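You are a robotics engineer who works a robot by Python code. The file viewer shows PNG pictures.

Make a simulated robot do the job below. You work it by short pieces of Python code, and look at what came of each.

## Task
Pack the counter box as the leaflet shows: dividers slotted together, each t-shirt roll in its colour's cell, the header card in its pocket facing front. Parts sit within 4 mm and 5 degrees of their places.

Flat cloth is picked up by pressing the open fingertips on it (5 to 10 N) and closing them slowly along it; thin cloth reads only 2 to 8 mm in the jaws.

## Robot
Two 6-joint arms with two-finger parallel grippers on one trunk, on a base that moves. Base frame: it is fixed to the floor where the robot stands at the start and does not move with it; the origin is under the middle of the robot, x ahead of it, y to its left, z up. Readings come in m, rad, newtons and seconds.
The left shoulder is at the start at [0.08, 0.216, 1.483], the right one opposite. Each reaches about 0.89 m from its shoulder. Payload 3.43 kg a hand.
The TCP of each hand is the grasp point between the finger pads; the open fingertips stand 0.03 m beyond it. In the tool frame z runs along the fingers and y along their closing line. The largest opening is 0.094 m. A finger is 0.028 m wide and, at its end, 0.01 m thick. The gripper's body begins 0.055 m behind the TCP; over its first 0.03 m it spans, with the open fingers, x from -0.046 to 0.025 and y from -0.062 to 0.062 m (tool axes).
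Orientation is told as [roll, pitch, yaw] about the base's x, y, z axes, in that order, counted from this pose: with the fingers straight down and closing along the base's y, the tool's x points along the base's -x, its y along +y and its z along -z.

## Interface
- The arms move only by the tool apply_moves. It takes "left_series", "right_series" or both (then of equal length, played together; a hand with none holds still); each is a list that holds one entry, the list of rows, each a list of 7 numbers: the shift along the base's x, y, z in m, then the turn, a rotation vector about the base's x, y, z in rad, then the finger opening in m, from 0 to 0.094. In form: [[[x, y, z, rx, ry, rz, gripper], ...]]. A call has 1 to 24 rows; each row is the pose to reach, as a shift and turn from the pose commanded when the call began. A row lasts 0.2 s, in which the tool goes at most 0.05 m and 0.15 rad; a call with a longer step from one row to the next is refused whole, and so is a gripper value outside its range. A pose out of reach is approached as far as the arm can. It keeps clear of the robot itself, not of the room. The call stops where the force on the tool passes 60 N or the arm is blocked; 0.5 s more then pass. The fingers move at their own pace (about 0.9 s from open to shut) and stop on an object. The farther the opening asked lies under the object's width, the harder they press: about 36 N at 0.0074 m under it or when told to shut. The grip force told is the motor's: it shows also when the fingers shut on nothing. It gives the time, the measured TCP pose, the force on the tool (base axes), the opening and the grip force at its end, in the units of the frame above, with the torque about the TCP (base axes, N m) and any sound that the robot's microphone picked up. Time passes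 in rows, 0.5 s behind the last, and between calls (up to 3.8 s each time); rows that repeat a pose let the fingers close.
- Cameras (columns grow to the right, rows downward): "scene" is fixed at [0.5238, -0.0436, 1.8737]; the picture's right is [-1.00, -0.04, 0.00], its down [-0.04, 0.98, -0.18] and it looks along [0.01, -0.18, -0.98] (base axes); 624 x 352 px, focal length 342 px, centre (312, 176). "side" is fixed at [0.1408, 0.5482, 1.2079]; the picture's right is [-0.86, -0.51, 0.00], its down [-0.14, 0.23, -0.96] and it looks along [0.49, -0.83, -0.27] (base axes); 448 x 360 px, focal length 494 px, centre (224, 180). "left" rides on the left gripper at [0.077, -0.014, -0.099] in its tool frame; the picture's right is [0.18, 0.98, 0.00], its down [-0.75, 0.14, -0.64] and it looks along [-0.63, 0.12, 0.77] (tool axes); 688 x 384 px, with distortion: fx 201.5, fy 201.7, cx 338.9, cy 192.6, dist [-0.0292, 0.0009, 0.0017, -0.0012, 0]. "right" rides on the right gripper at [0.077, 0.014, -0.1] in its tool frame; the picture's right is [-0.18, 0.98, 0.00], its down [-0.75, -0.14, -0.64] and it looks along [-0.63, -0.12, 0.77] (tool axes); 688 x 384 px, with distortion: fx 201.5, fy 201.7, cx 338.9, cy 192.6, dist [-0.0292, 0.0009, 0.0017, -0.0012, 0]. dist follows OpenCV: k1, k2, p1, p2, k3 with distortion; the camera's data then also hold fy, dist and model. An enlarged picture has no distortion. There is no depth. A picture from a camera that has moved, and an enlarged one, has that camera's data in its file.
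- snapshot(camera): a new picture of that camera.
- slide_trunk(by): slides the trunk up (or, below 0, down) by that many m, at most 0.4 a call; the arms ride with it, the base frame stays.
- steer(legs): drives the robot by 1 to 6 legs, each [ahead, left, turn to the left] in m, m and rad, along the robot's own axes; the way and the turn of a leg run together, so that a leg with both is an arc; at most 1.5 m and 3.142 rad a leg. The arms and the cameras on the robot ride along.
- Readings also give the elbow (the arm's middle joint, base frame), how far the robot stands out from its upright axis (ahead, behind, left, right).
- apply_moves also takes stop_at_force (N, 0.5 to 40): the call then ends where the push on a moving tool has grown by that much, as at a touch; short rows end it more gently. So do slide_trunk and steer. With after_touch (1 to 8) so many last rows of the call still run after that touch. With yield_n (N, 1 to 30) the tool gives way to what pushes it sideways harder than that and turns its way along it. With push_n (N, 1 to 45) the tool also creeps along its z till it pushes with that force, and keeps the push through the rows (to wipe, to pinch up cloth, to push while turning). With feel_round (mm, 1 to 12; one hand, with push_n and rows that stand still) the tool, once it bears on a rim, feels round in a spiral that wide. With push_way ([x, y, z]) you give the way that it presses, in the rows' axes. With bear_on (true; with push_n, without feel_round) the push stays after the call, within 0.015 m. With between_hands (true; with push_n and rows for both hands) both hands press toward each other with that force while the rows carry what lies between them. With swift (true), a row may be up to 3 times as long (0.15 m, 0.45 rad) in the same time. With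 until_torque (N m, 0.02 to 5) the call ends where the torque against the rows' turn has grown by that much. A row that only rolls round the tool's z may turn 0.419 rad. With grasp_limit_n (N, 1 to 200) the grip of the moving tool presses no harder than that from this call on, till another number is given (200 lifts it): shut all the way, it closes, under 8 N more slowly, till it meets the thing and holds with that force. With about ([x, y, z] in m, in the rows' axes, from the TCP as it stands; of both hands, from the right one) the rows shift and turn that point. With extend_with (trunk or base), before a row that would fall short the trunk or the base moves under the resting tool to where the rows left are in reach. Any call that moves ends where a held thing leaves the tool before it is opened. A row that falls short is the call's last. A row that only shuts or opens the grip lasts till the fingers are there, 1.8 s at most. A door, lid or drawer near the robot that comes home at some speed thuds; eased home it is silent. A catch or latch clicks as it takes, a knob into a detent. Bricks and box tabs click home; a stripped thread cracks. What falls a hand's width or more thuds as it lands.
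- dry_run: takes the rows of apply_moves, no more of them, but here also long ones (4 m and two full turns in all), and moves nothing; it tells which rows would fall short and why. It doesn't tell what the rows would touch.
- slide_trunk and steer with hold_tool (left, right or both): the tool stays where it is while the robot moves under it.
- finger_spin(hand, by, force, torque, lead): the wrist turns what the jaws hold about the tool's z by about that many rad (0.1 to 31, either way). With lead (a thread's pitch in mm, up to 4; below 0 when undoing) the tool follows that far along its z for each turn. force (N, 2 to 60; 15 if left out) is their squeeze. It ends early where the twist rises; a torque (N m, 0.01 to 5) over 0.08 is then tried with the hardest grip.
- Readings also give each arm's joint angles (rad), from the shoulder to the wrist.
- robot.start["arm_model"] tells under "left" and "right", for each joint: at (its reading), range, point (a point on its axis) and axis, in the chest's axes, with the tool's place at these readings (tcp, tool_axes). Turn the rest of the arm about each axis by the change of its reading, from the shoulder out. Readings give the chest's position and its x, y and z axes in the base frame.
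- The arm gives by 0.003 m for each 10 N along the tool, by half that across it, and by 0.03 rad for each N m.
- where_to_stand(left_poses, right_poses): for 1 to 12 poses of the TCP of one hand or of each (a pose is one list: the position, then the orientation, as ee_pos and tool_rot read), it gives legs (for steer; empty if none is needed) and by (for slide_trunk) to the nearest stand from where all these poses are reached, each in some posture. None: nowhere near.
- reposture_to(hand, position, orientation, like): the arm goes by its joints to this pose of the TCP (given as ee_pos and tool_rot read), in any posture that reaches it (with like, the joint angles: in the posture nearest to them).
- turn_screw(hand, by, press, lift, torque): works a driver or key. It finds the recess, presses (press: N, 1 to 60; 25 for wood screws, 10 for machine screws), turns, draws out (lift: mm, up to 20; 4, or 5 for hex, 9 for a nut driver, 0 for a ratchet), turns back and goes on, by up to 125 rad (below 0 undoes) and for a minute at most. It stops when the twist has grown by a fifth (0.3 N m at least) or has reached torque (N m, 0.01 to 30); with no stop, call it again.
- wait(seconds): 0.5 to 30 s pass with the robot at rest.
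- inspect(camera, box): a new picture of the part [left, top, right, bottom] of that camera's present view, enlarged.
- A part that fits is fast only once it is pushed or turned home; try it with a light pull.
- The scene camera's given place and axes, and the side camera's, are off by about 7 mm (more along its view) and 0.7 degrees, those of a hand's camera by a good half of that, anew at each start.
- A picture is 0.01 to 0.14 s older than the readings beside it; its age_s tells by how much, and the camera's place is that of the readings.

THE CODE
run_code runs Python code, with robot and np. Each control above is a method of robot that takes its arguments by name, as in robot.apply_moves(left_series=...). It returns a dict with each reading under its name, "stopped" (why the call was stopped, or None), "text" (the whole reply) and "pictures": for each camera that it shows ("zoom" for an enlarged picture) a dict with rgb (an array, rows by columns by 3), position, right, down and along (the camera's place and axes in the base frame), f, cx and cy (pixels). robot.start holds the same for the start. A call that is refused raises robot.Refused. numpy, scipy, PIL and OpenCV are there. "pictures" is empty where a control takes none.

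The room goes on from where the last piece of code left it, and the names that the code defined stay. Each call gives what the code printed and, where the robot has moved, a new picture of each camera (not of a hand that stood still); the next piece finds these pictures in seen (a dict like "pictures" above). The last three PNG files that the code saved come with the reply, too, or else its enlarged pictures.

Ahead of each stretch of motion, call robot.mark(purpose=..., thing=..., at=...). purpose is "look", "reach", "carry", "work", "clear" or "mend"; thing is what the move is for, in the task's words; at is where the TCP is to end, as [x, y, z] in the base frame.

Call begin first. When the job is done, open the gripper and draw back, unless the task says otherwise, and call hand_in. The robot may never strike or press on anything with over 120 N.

Request:
begin()

```text
The code runs in /workdir/runs/start0.
t: 0.0
left_ee_pos: [0.4522, -0.0888, 1.0587]
left_tool_rot: [0.0, 0.0, 0.001]
left_contact_force: [0.2, -0.1, 0.1]
left_moment: [-0.03, -0.01, -0.02]
left_finger_gap: 0.0941
left_gripper_force: 0.1
left_joint angles: [-0.688, 0.407, 0.0, 1.597, 0.0, -2.004, 0.688]
left_elbow: [0.2181, 0.1042, 1.1656]
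right_ee_pos: [0.3547, -0.4242, 1.0007]
right_tool_rot: [0.001, -0.001, 0.0]
right_contact_force: [-0.3, -0.2, 0.4]
right_moment: [0.01, 0.0, -0.02]
right_finger_gap: 0.0941
right_gripper_force: 0.0
right_joint angles: [0.653, 0.0, 0.0, 1.955, 0.0, -1.955, -0.653]
right_elbow: [0.1083, -0.2385, 1.1203]
trunk travel left (down, up): [-0.814, 0.026]
robot x, y, heading: [-0.004, 0.001, 0.004]
stands out: [0.507, 0.332, 0.314, 0.487]
chest position: [0.0003, -0.0004, 1.4816]
chest axes: [[1.0, 0.0, -0.0002], [0.0, 1.0, 0.0001], [0.0002, -0.0001, 1.0]]
at 0 s; pictures: scene, right, left, side
```

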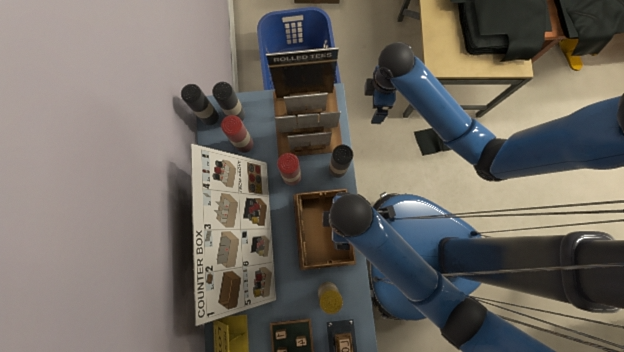

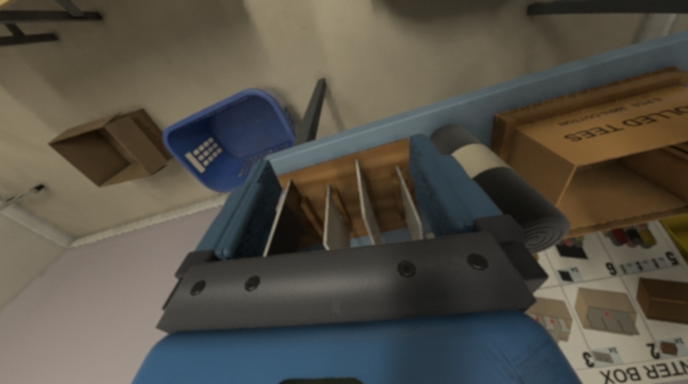

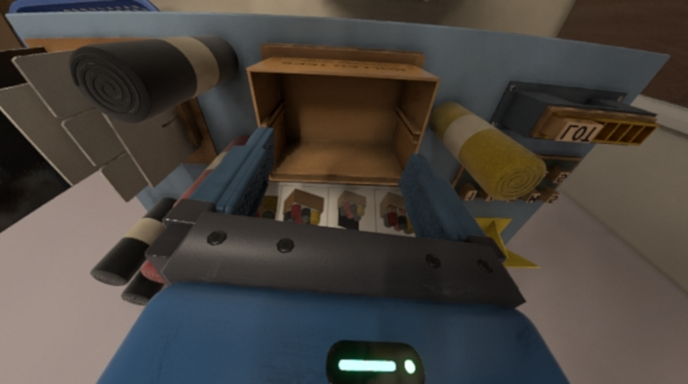

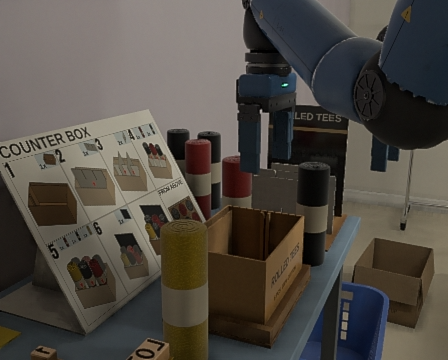

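```python
from PIL import Image
import cv2
def zoom(cam, box, name=None, rot=0):
    r=robot.inspect(camera=cam, box=box)
    p=r['pictures']['zoom']
    im=Image.fromarray(p['rgb'])
    if rot: im=im.rotate(rot,expand=True)
    if name: im.save(name)
    print(cam,box,p['rgb'].shape,{k:v for k,v in p.items() if k!='rgb'})
    return p
z1=zoom('scene',[185,235,285,330],'a.png',-90)
z2=zoom('scene',[185,140,285,240],'b.png',-90)
z3=zoom('side',[0,100,220,340],'c.png')
print(robot.start.keys())
print(robot.start['arm_model'])
```

```text
scene [185, 235, 285, 330] (352, 624, 3) {'position': array([ 0.5238, -0.0436,  1.8737]), 'right': array([-0.999, -0.045,  0.   ]), 'down': array([-0.0442,  0.9822, -0.1825]), 'along': array([ 0.0082, -0.1823, -0.9832]), 'f': 1266.7, 'cx': 597.3, 'cy': -218.6, 'age_s': 0.06}
scene [185, 140, 285, 240] (352, 624, 3) {'position': array([ 0.5238, -0.0436,  1.8737]), 'right': array([-0.999, -0.045,  0.   ]), 'down': array([-0.0442,  0.9822, -0.1825]), 'along': array([ 0.0082, -0.1823, -0.9832]), 'f': 1203.3, 'cx': 583.0, 'cy': 126.7, 'age_s': 0.06}
side [0, 100, 220, 340] (360, 448, 3) {'position': array([0.1408, 0.5482, 1.2079]), 'right': array([-0.8592, -0.5117,  0.    ]), 'down': array([-0.1371,  0.2302, -0.9634]), 'along': array([ 0.493 , -0.8277, -0.268 ]), 'f': 741.8, 'cx': 336.0, 'cy': 120.0, 'age_s': 0.103}
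dict_keys(['stopped', 'text', 't', 'left_ee_pos', 'left_tool_rot', 'left_contact_force', 'left_moment', 'left_finger_gap', 'left_gripper_force', 'left_joint angles', 'left_elbow', 'right_ee_pos', 'right_tool_rot', 'right_contact_force', 'right_moment', 'right_finger_gap', 'right_gripper_force', 'right_joint angles', 'right_elbow', 'trunk travel left (down, up)', 'robot x, y, heading', 'stands out', 'chest position', 'chest axes', 'pictures', 'arm_model'])
{'left': {'at': [-0.68731, 0.40649, 0.0, 1.59645, 0.0, -2.00294, 0.68731], 'range': [[-1.8675, 1.8675], [-1.15192, 2.16421], [0.0, 0.0], [0.03491, 2.56563], [-2.86234, 2.86234], [-2.00713, 2.00713], [-3.00197, 3.00197]], 'point': [[0.0797, 0.2158, 0.1021], [0.0797, 0.2158, 0.0002], [0.113, 0.1885, -0.0997], [0.2168, 0.1033, -0.318], [0.3001, 0.0349, -0.3091], [0.4517, -0.0895, -0.2186], [0.4517, -0.0895, -0.2886]], 'axis': [[-0.0002, 0.0001, 1.0], [-0.6344, -0.773, 0.0], [0.0, 0.0, 0.0], [-0.6344, -0.773, 0.0], [-0.7018, 0.5761, -0.419], [-0.6344, -0.773, -0.0001], [-0.0003, 0.0001, 1.0]], 'slides': [False, False, False, False, False, False, False], 'tcp': [0.4517, -0.0895, -0.4236], 'tool_axes': [[-1.0, 0.0, -0.0003], [0.0, 1.0, -0.0001], [0.0003, -0.0001, -1.0]]}, 'right': {'at': [0.65258, -0.0007, 0.0, 1.95512, 0.0, -1.95442, -0.65258], 'range': [[-1.8675, 1.8675], [-1.15192, 2.16421], [0.0, 0.0], [0.03491, 2.56563], [-2.86234, 2.86234], [-2.00713, 2.00713], [-3.00197, 3.00197]], 'point': [[0.0797, -0.2155, 0.1021], [0.0797, -0.2155, 0.0002], [0.0797, -0.2154, -0.1085], [0.109, -0.2378, -0.3622], [0.1949, -0.3035, -0.3585], [0.354, -0.4251, -0.2776], [0.354, -0.4251, -0.3476]], 'axis': [[0.0002, -0.0001, -1.0], [-0.6073, -0.7945, 0.0], [0.0, 0.0, 0.0], [-0.6073, -0.7945, 0.0], [0.7367, -0.5631, 0.3744], [-0.6073, -0.7945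, 0.0], [0.0001, -0.0001, -1.0]], 'slides': [False, False, False, False, False, False, False], 'tcp': [0.354, -0.4251, -0.4826], 'tool_axes': [[-1.0, 0.0001, -0.0001], [0.0001, 1.0, -0.0001], [0.0001, -0.0001, -1.0]]}}
at 0 s; pictures: a.png, b.png, c.png
```

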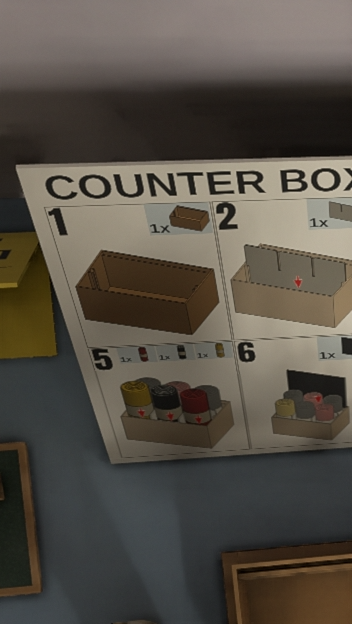

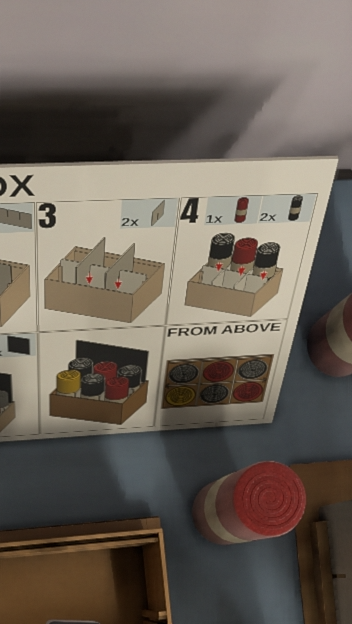

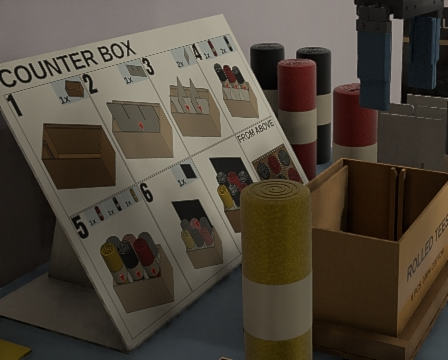

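```python
def zoom(cam, box, name=None, rot=0, scale=1, gain=1.0):
    r=robot.inspect(camera=cam, box=box)
    p=r['pictures']['zoom']
    a=p['rgb']
    if gain!=1: a=np.clip(a.astype(float)*gain,0,255).astype(np.uint8)
    im=Image.fromarray(a)
    if scale!=1: im=im.resize((int(im.width*scale),int(im.height*scale)),Image.BICUBIC)
    if rot: im=im.rotate(rot,expand=True)
    if name: im.save(name)
    p['im']=im
    return p
def mosaic(cam,x0,y0,x1,y1,k=6):
    # stitched enlarged view; returns dict with intrinsics
    W,H={'scene':(624,352),'side':(448,360)}[cam]
    f0={'scene':342,'side':494}[cam]
    w,h=W/k,H/k
    out=np.zeros((int((y1-y0)*k),int((x1-x0)*k),3),np.uint8)
    xs=np.arange(x0,x1,w-2); ys=np.arange(y0,y1,h-2)
    base=robot.start['pictures'][cam]
    F=base['f']*k; CX=(base['cx']-x0)*k; CY=(base['cy']-y0)*k
    for x in xs:
        for y in ys:
            xx=min(x,W-w); yy=min(y,H-h)
            p=robot.inspect(camera=cam,box=[float(xx),float(yy),float(xx+w),float(yy+h)])['pictures']['zoom']
            s=F/p['f']
            M=np.array([[s,0,CX-s*p['cx']+0.5*s-0.5],[0,s,CY-s*p['cy']+0.5*s-0.5]])
            t=cv2.warpAffine(p['rgb'],M,(out.shape[1],out.shape[0]),flags=cv2.INTER_LINEAR)
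            m=cv2.warpAffine(np.ones(p['rgb'].shape[:2],np.float32),M,(out.shape[1],out.shape[0]))>0.999
            out[m]=t[m]
    d={k_:v for k_,v in p.items() if k_!='rgb'}
    d.update(rgb=out,f=F,cx=CX,cy=CY)
    return d
def save(p,name,rot=0,gamma=1.0,scale=1):
    a=p['rgb'] if isinstance(p,dict) else p
    if gamma!=1: a=(255*(a/255.)**gamma).astype(np.uint8)
    im=Image.fromarray(a)
    if scale!=1: im=im.resize((int(im.width*scale),int(im.height*scale)),Image.BICUBIC)
    if rot: im=im.rotate(rot,expand=True)
    im.save(name)
print({k:v for k,v in robot.start['pictures']['scene'].items() if k!='rgb'})
print({k:v for k,v in robot.start['pictures']['left'].items() if k!='rgb'})
mL=mosaic('scene',188,140,282,330)
save(mL,'a.png',-90,0.7,1.4)
mS=mosaic('scene',170,35,380,325)
save(mS,'b.png',0,0.7)
mD=mosaic('side',140,90,370,360,k=5)
save(mD,'c.png',0,0.7)
```

```text
{'position': array([ 0.5238, -0.0436,  1.8737]), 'right': array([-0.999, -0.045,  0.   ]), 'down': array([-0.0442,  0.9822, -0.1825]), 'along': array([ 0.0082, -0.1823, -0.9832]), 'f': 341.9, 'cx': 312.0, 'cy': 176.0, 'age_s': 0.06}
{'position': array([ 0.375 , -0.1045,  1.1575]), 'right': array([-1.837e-01,  9.830e-01,  3.000e-04]), 'down': array([0.7533, 0.1406, 0.6425]), 'along': array([ 0.6315,  0.1183, -0.7663]), 'f': 201.5, 'cx': 338.9, 'cy': 192.6, 'fy': 201.7, 'dist': array([-0.0292,  0.0009,  0.0017, -0.0012,  0.    ]), 'model': 'radial', 'age_s': 0.042}
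at 0 s; pictures: a.png, b.png, c.png
```

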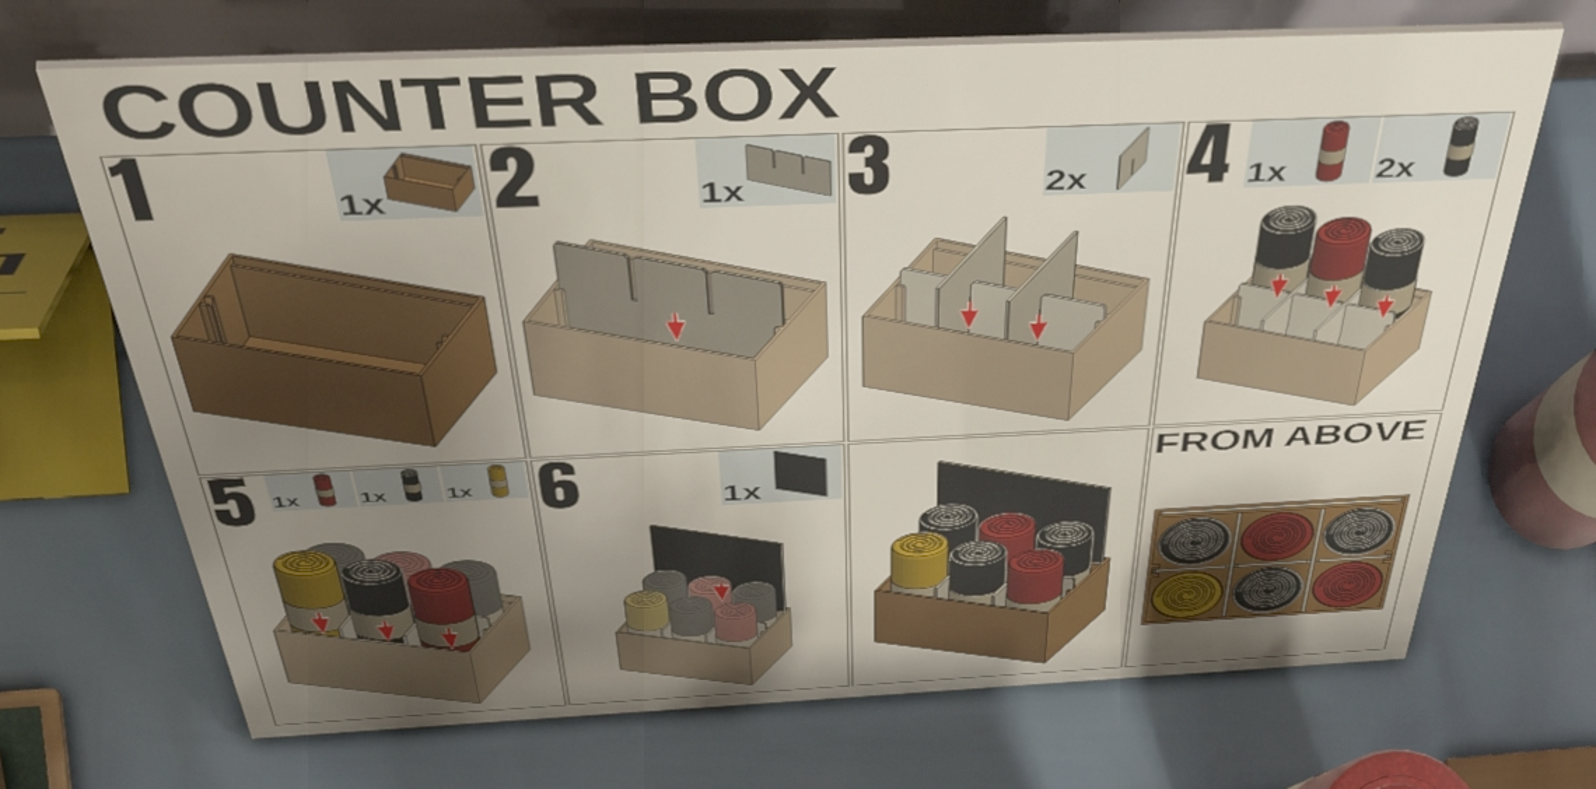

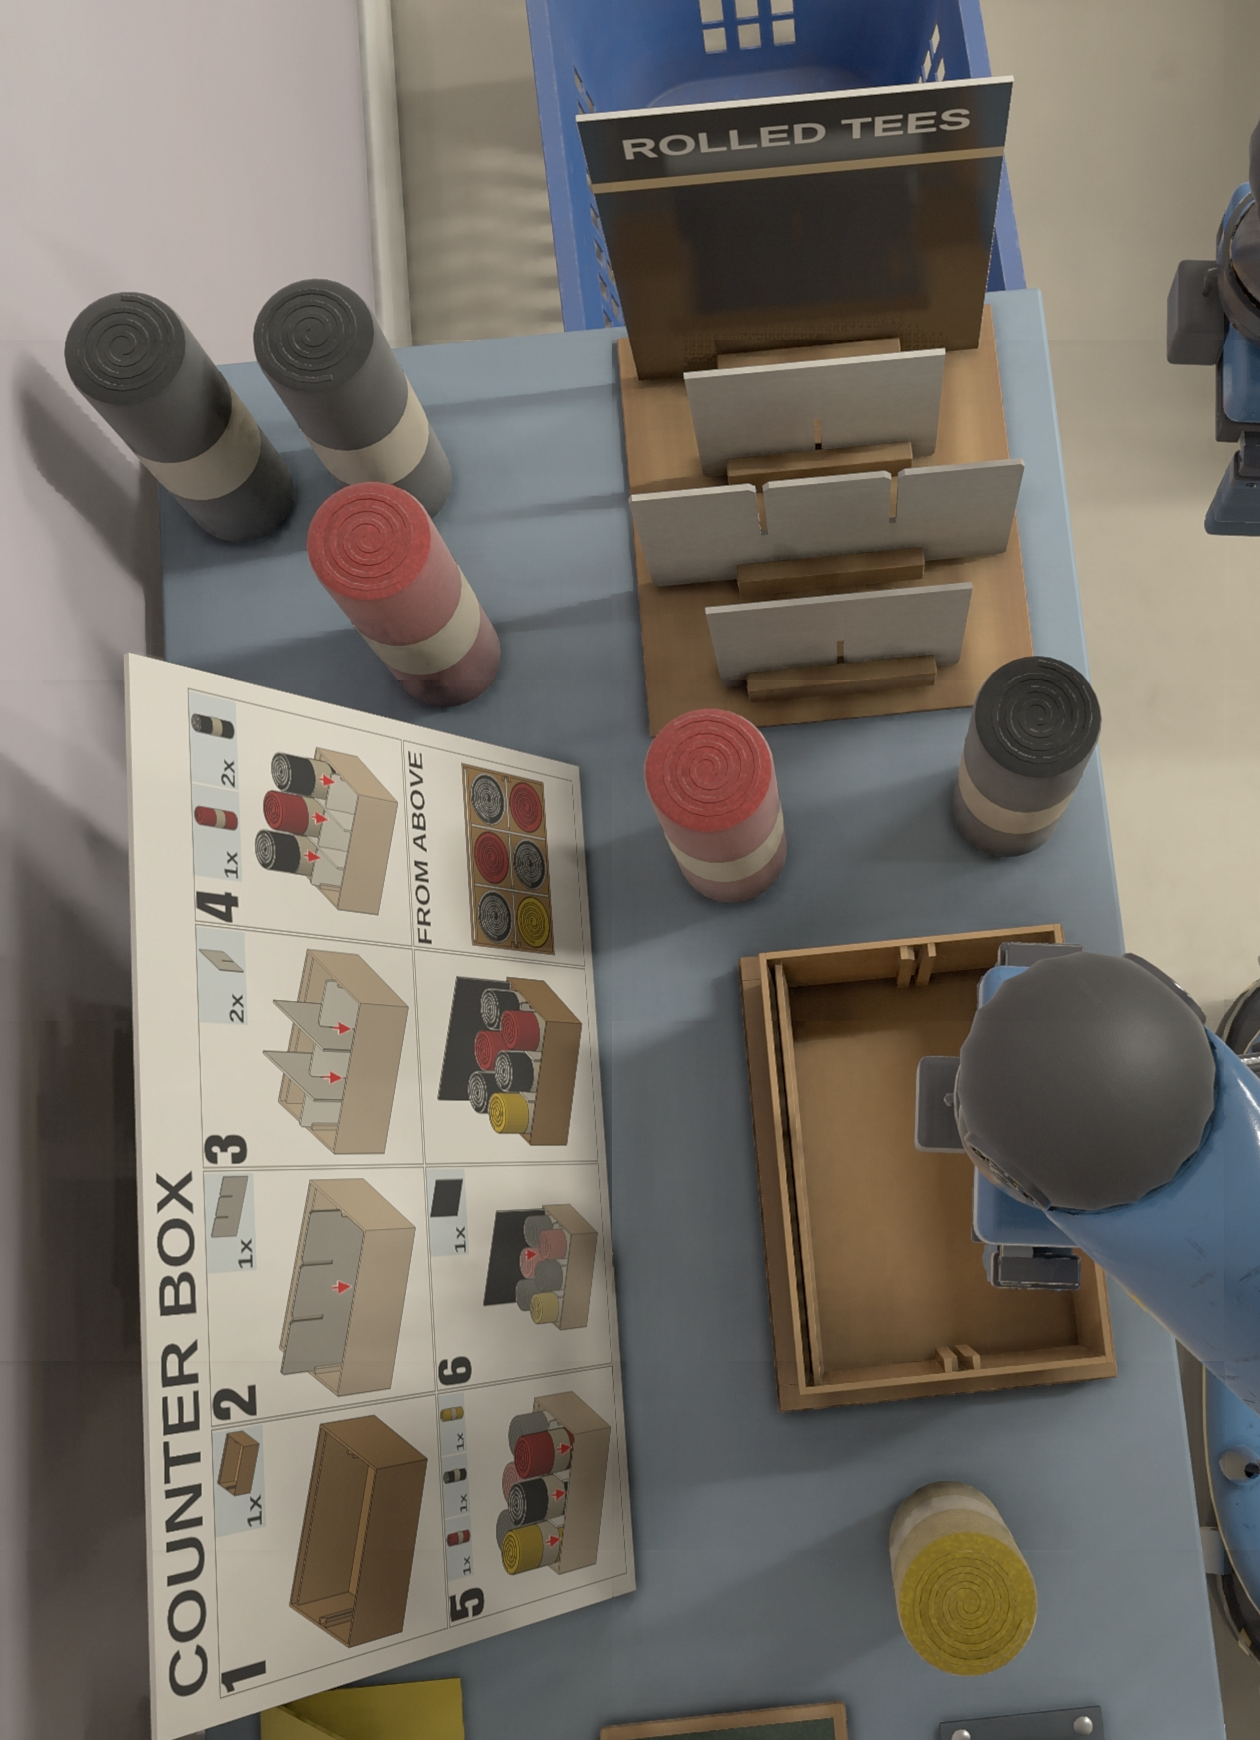

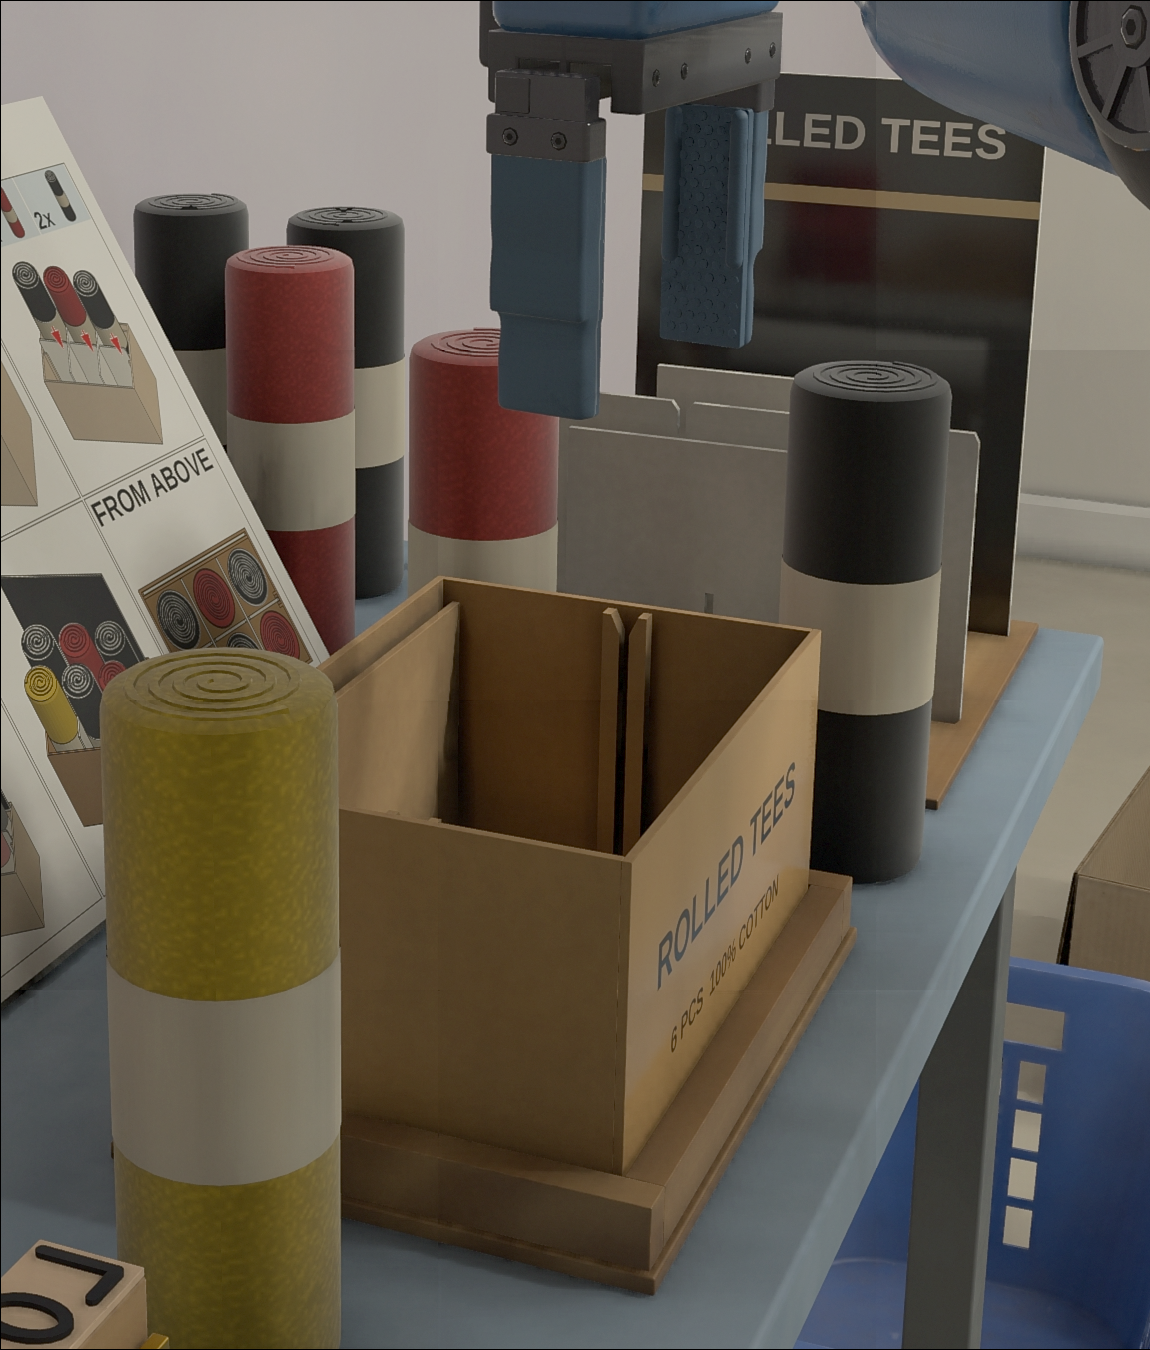

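```python
import time, pickle
pl=zoom('left',[230,20,450,200],'a.png',scale=2,gain=1.5)
print({k:v for k,v in pl.items() if k not in('rgb','im')})
pr=zoom('right',[250,120,450,260],'b.png',scale=2,gain=1.5)
print({k:v for k,v in pr.items() if k not in('rgb','im')})
pl2=zoom('left',[0,20,250,210],'c.png',scale=2,gain=1.5)
print({k:v for k,v in pl2.items() if k not in('rgb','im')})
```

```text
{'position': array([ 0.375 , -0.1045,  1.1575]), 'right': array([-1.837e-01,  9.830e-01,  3.000e-04]), 'down': array([0.7533, 0.1406, 0.6425]), 'along': array([ 0.6315,  0.1183, -0.7663]), 'f': 412.6, 'cx': 340.6, 'cy': 367.1, 'age_s': 0.042}
{'position': array([ 0.2755, -0.4092,  1.0987]), 'right': array([ 1.850e-01,  9.828e-01, -7.000e-04]), 'down': array([ 0.7535, -0.1413,  0.6422]), 'along': array([ 0.631 , -0.1192, -0.7666]), 'f': 542.8, 'cx': 312.5, 'cy': 198.8, 'age_s': 0.045}
{'position': array([ 0.375 , -0.1045,  1.1575]), 'right': array([-1.837e-01,  9.830e-01,  3.000e-04]), 'down': array([0.7533, 0.1406, 0.6425]), 'along': array([ 0.6315,  0.1183, -0.7663]), 'f': 360.3, 'cx': 737.0, 'cy': 350.3, 'age_s': 0.042}
at 0 s; pictures: a.png, b.png, c.png
```

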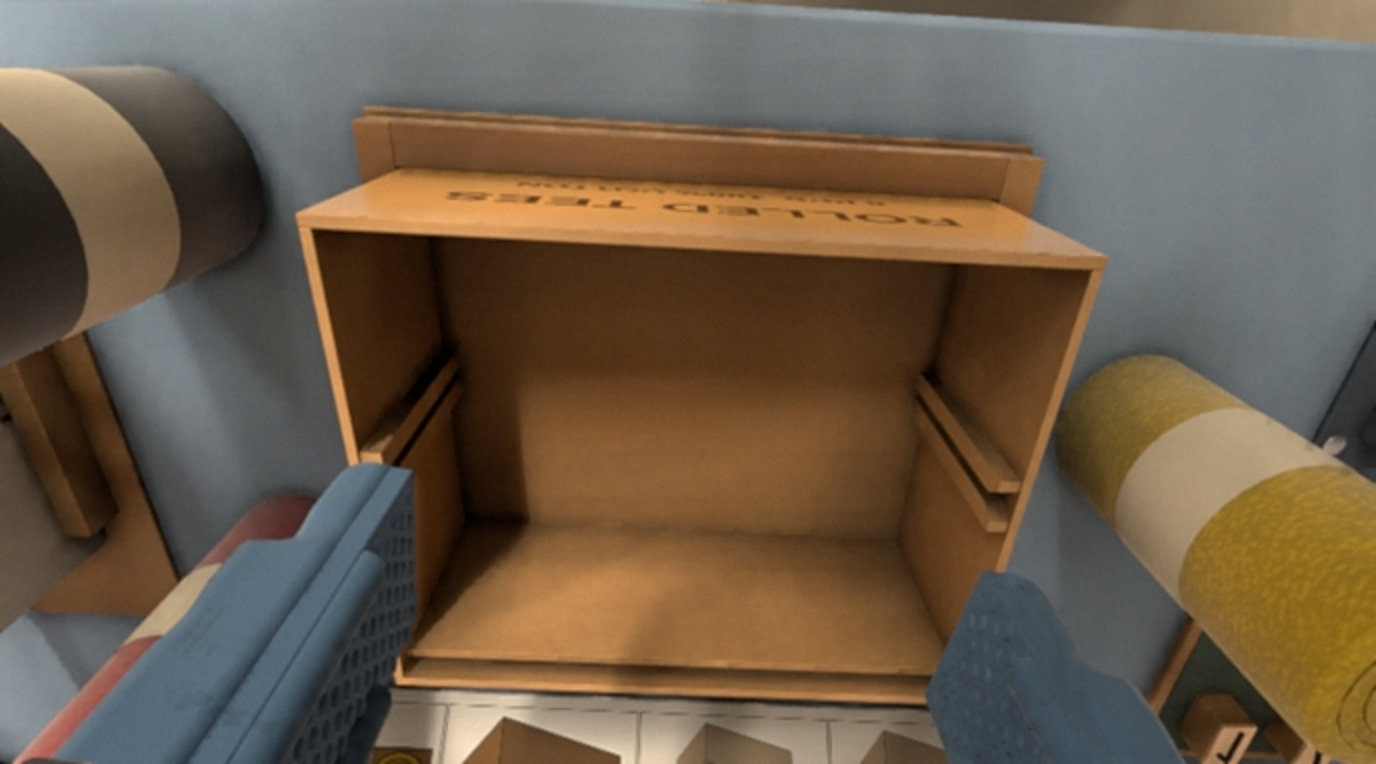

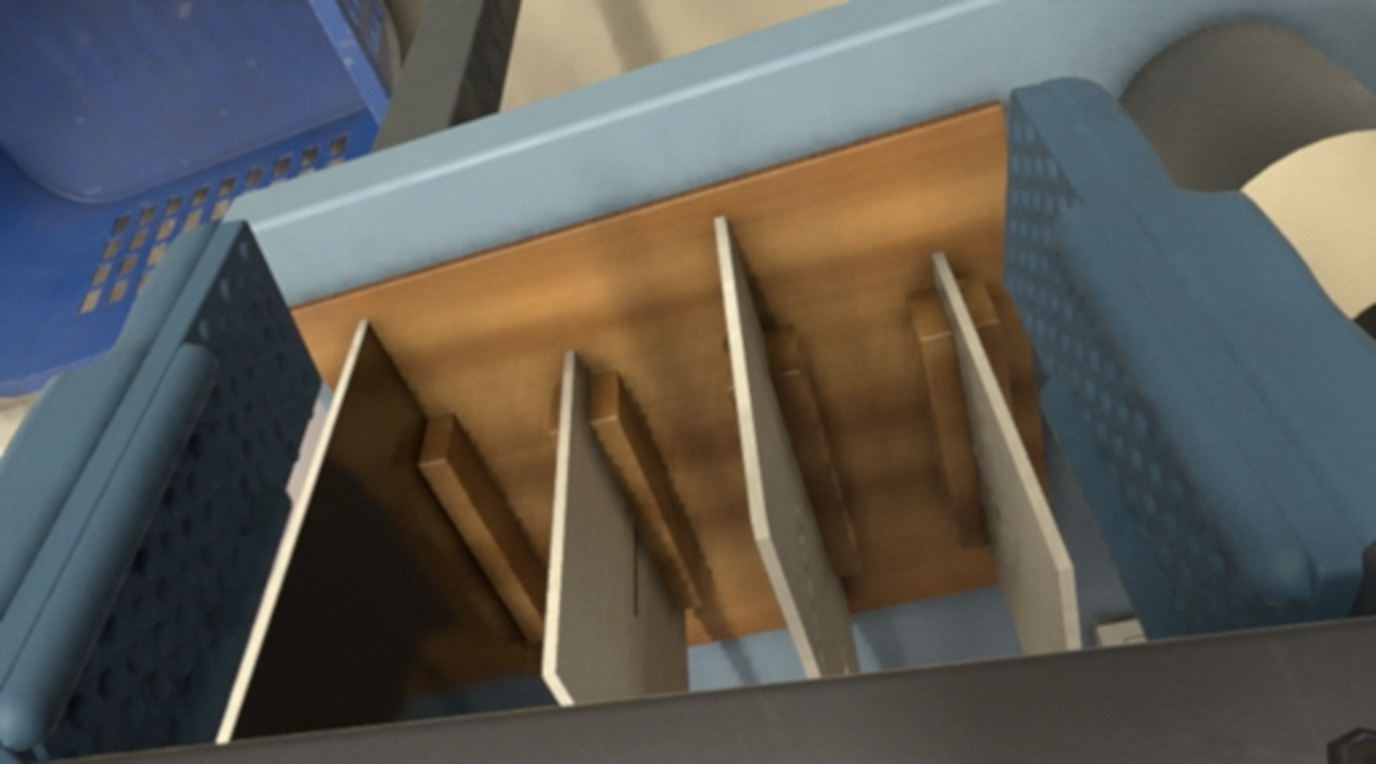

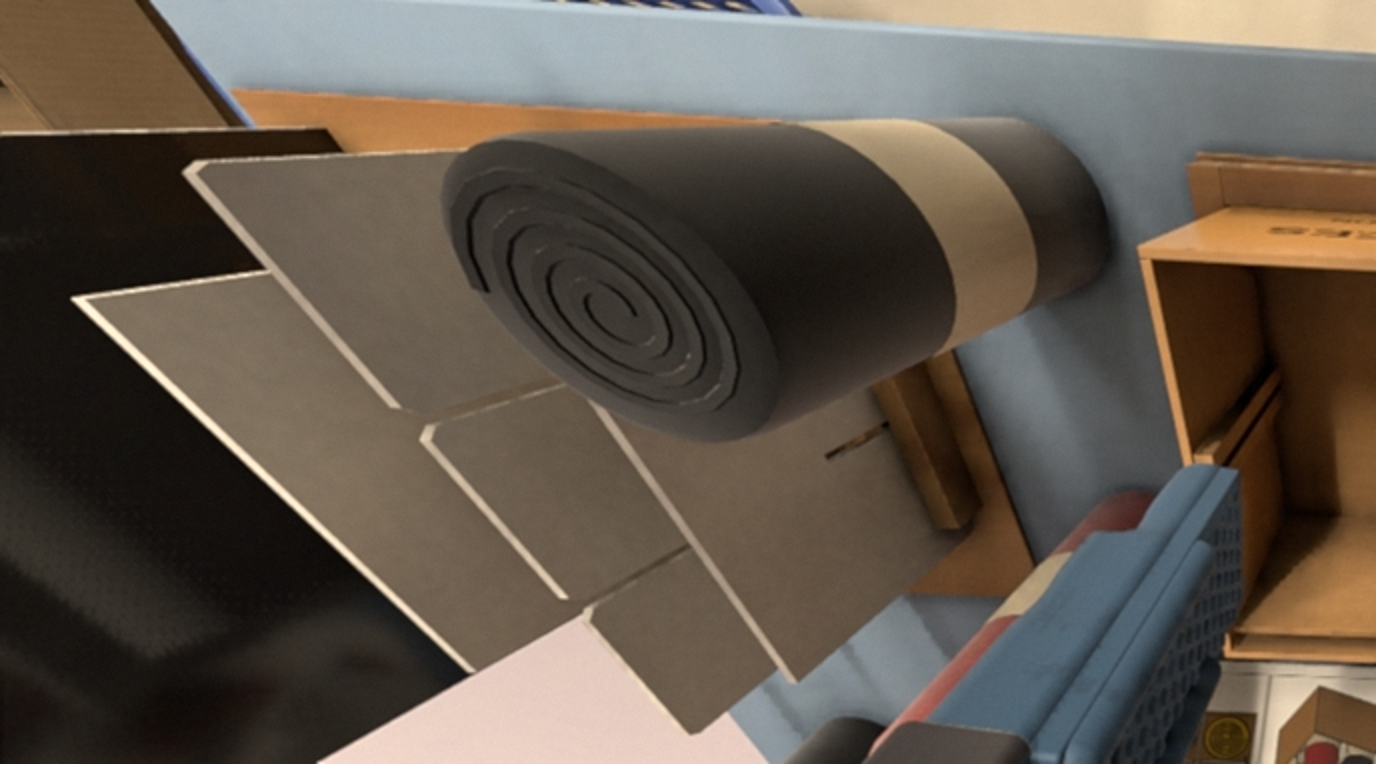

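```python
from scipy.spatial.transform import Rotation as Rot
from scipy.optimize import least_squares
def hmosaic(cam,x0,y0,x1,y1,k=4):
    W,H=688,384
    w,h=W/k,H/k
    F=201.5*k; CX=(338.9-x0)*k; CY=(192.6-y0)*k
    out=np.zeros((int((y1-y0)*k),int((x1-x0)*k),3),np.uint8)
    xs=np.arange(x0,x1,w*0.8); ys=np.arange(y0,y1,h*0.8)
    done=set()
    for x in xs:
        for y in ys:
            xx=max(0,min(x,W-w)); yy=max(0,min(y,H-h))
            if (xx,yy) in done: continue
            done.add((xx,yy))
            p=robot.inspect(camera=cam,box=[float(xx),float(yy),float(xx+w),float(yy+h)])['pictures']['zoom']
            s=F/p['f']
            M=np.array([[s,0,CX-s*p['cx']+0.5*s-0.5],[0,s,CY-s*p['cy']+0.5*s-0.5]])
            t=cv2.warpAffine(p['rgb'],M,(out.shape[1],out.shape[0]),flags=cv2.INTER_LINEAR)
            m=cv2.warpAffine(np.ones(p['rgb'].shape[:2],np.float32),M,(out.shape[1],out.shape[0]))>0.999
            out[m]=t[m]
    d={k_:v for k_,v in p.items() if k_!='rgb'}
    d.update(rgb=out,f=F,cx=CX,cy=CY)
    return d
t0=time.time()
hL0=hmosaic('left',-20,0,580,320,4)
hR0=hmosaic('right',220,40,700,300,4)
print(time.time()-t0)
save(hL0,'a.png',gamma=0.65); save(hR0,'b.png',gamma=0.65)
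mD=mosaic('side',140,40,410,360,k=5)
save(mD,'c.png',0,0.7)
```

```text
27.198224782943726
at 0 s; pictures: b.png, c.png
```

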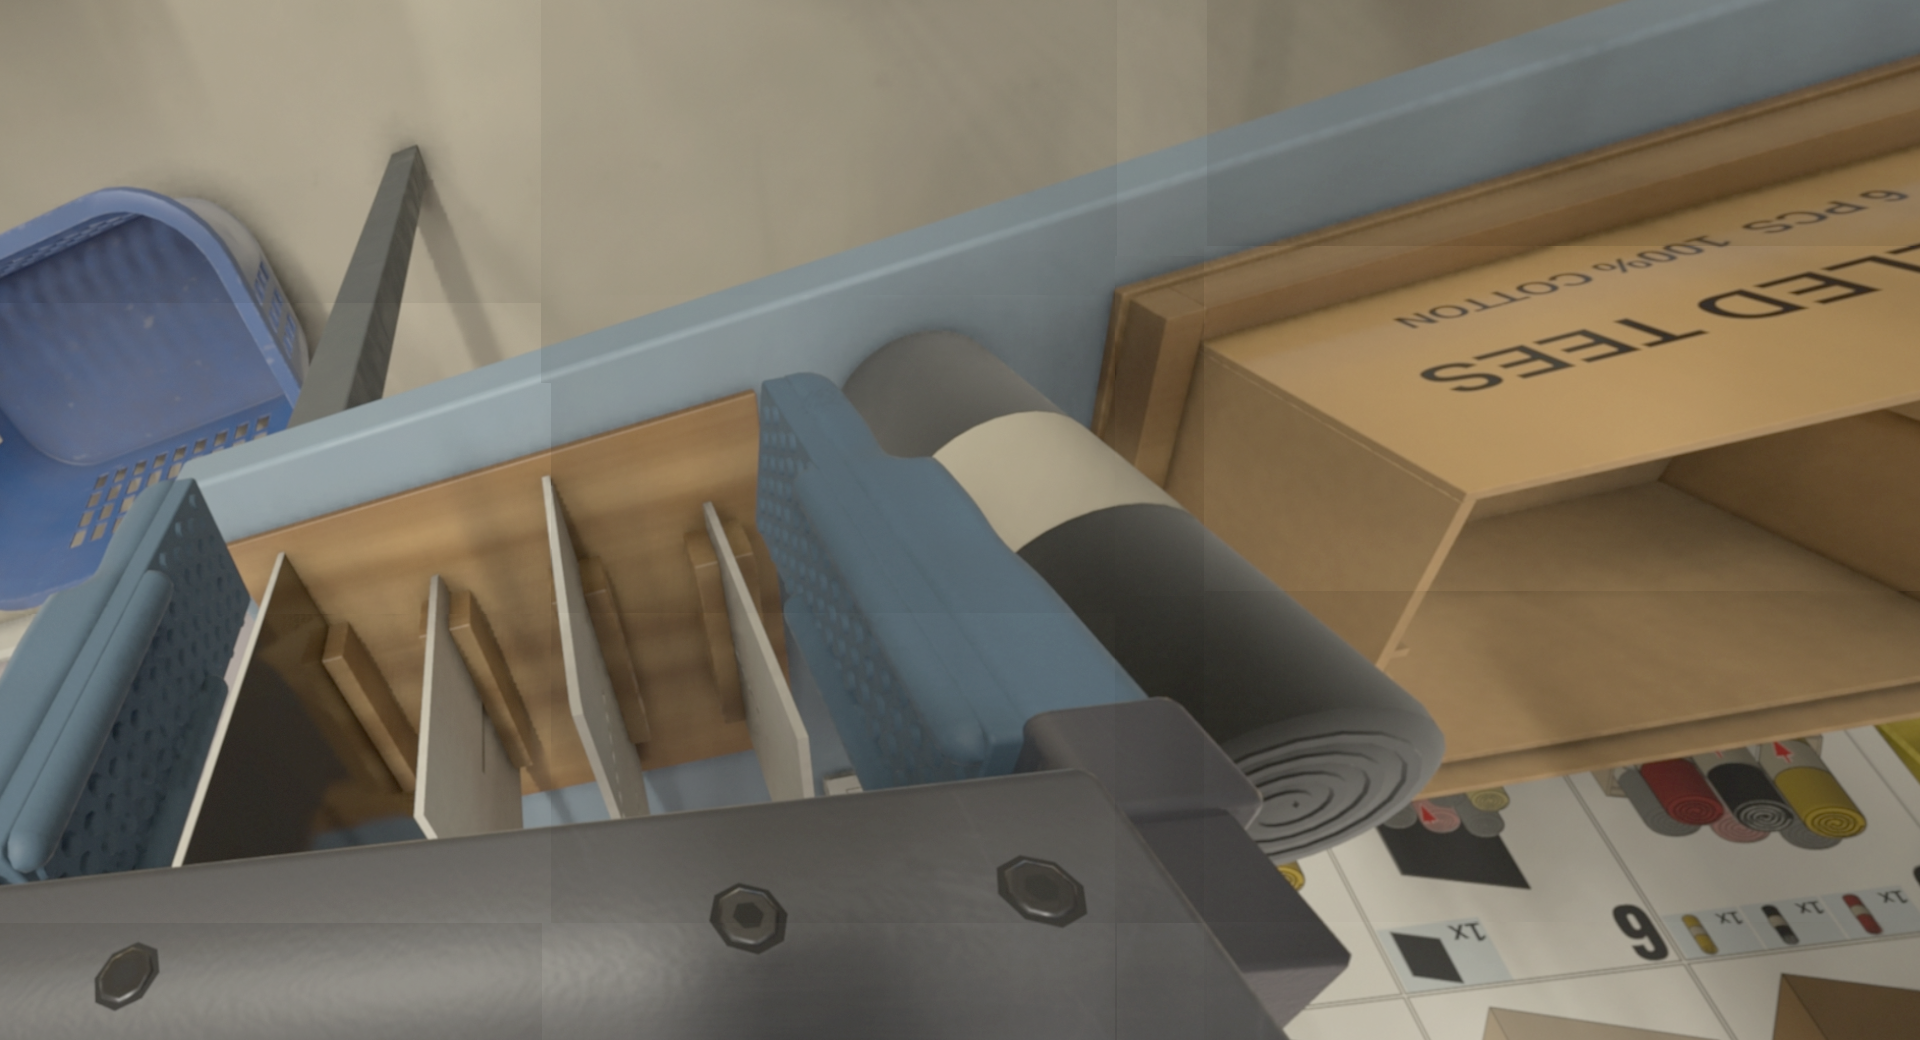

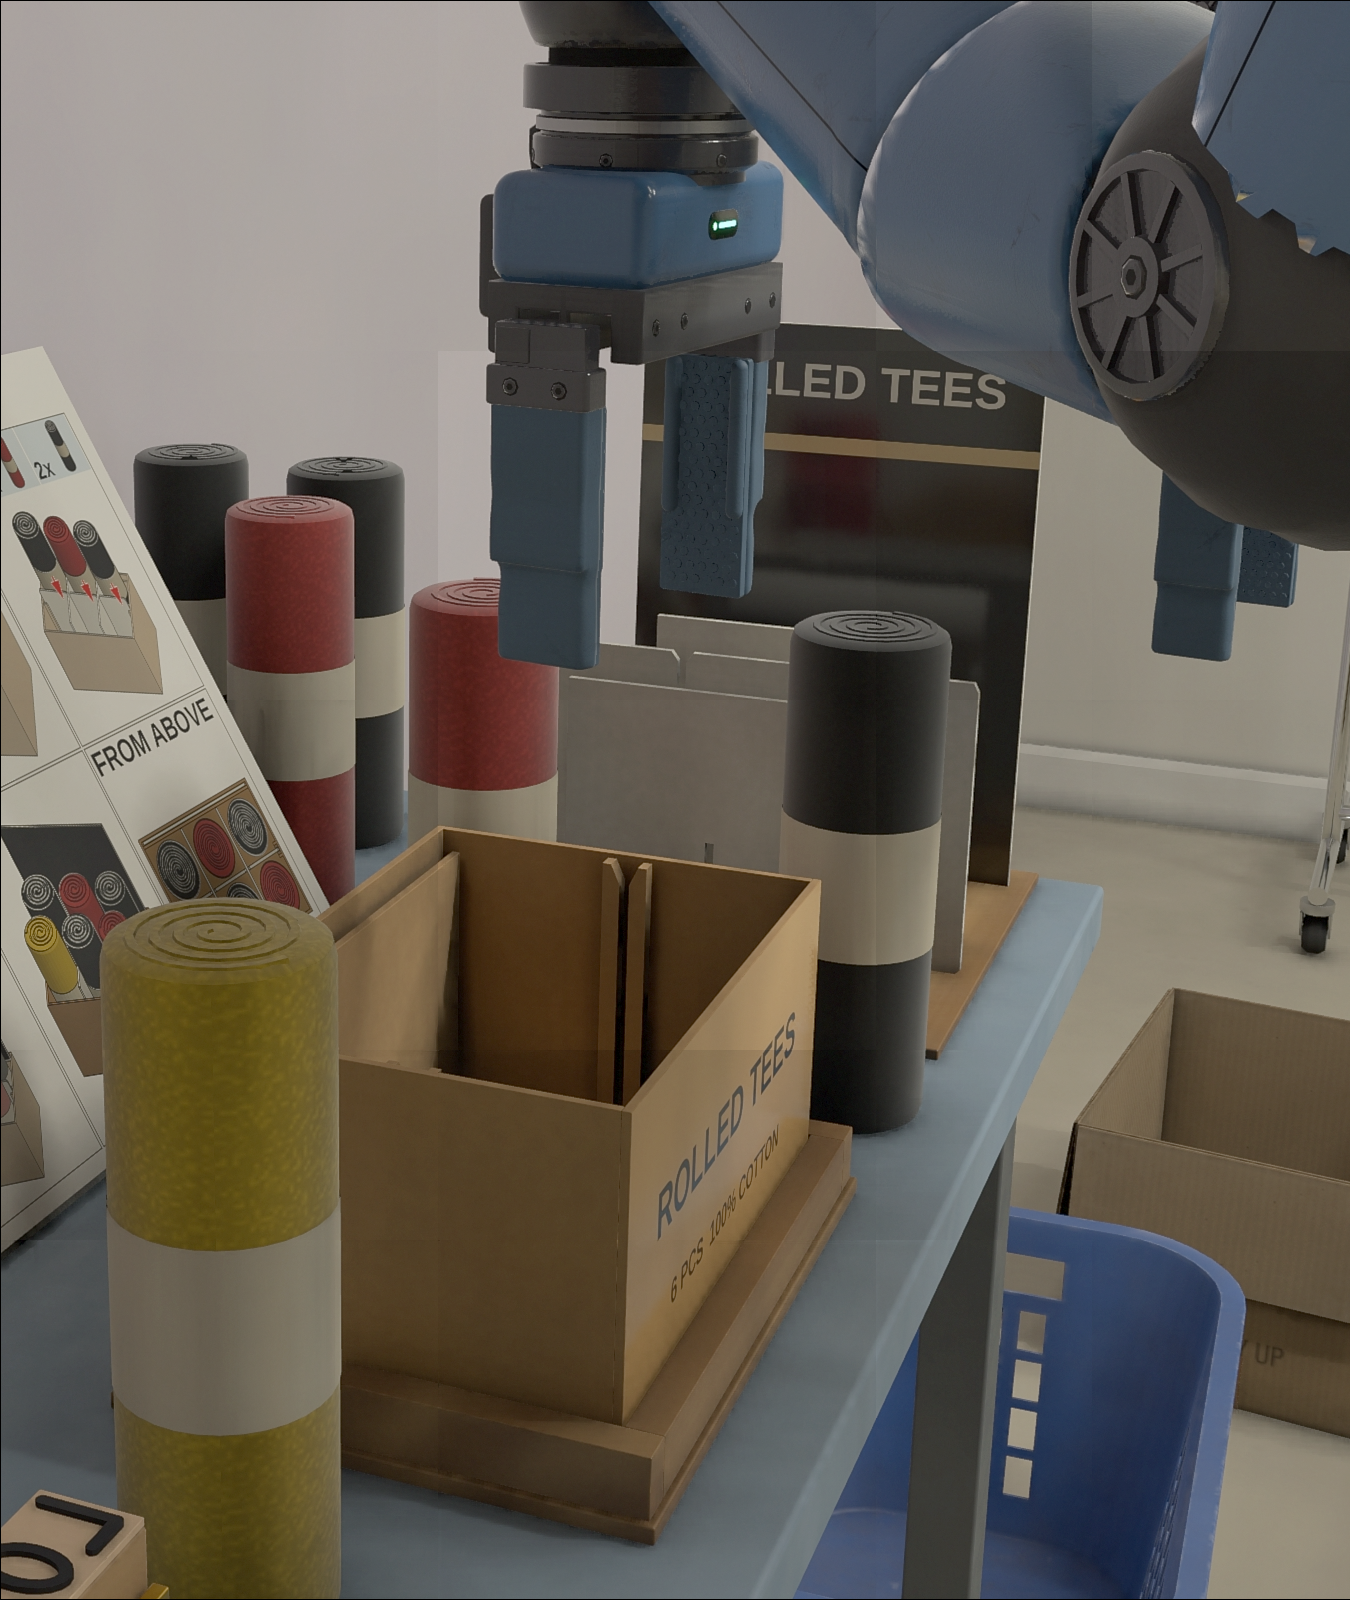

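```python
save(hL0['rgb'][:, :1300],'a.png',gamma=0.65); save(hL0['rgb'][:,1000:],'b.png',gamma=0.65)
```

```text
at 0 s; pictures: a.png, b.png
```

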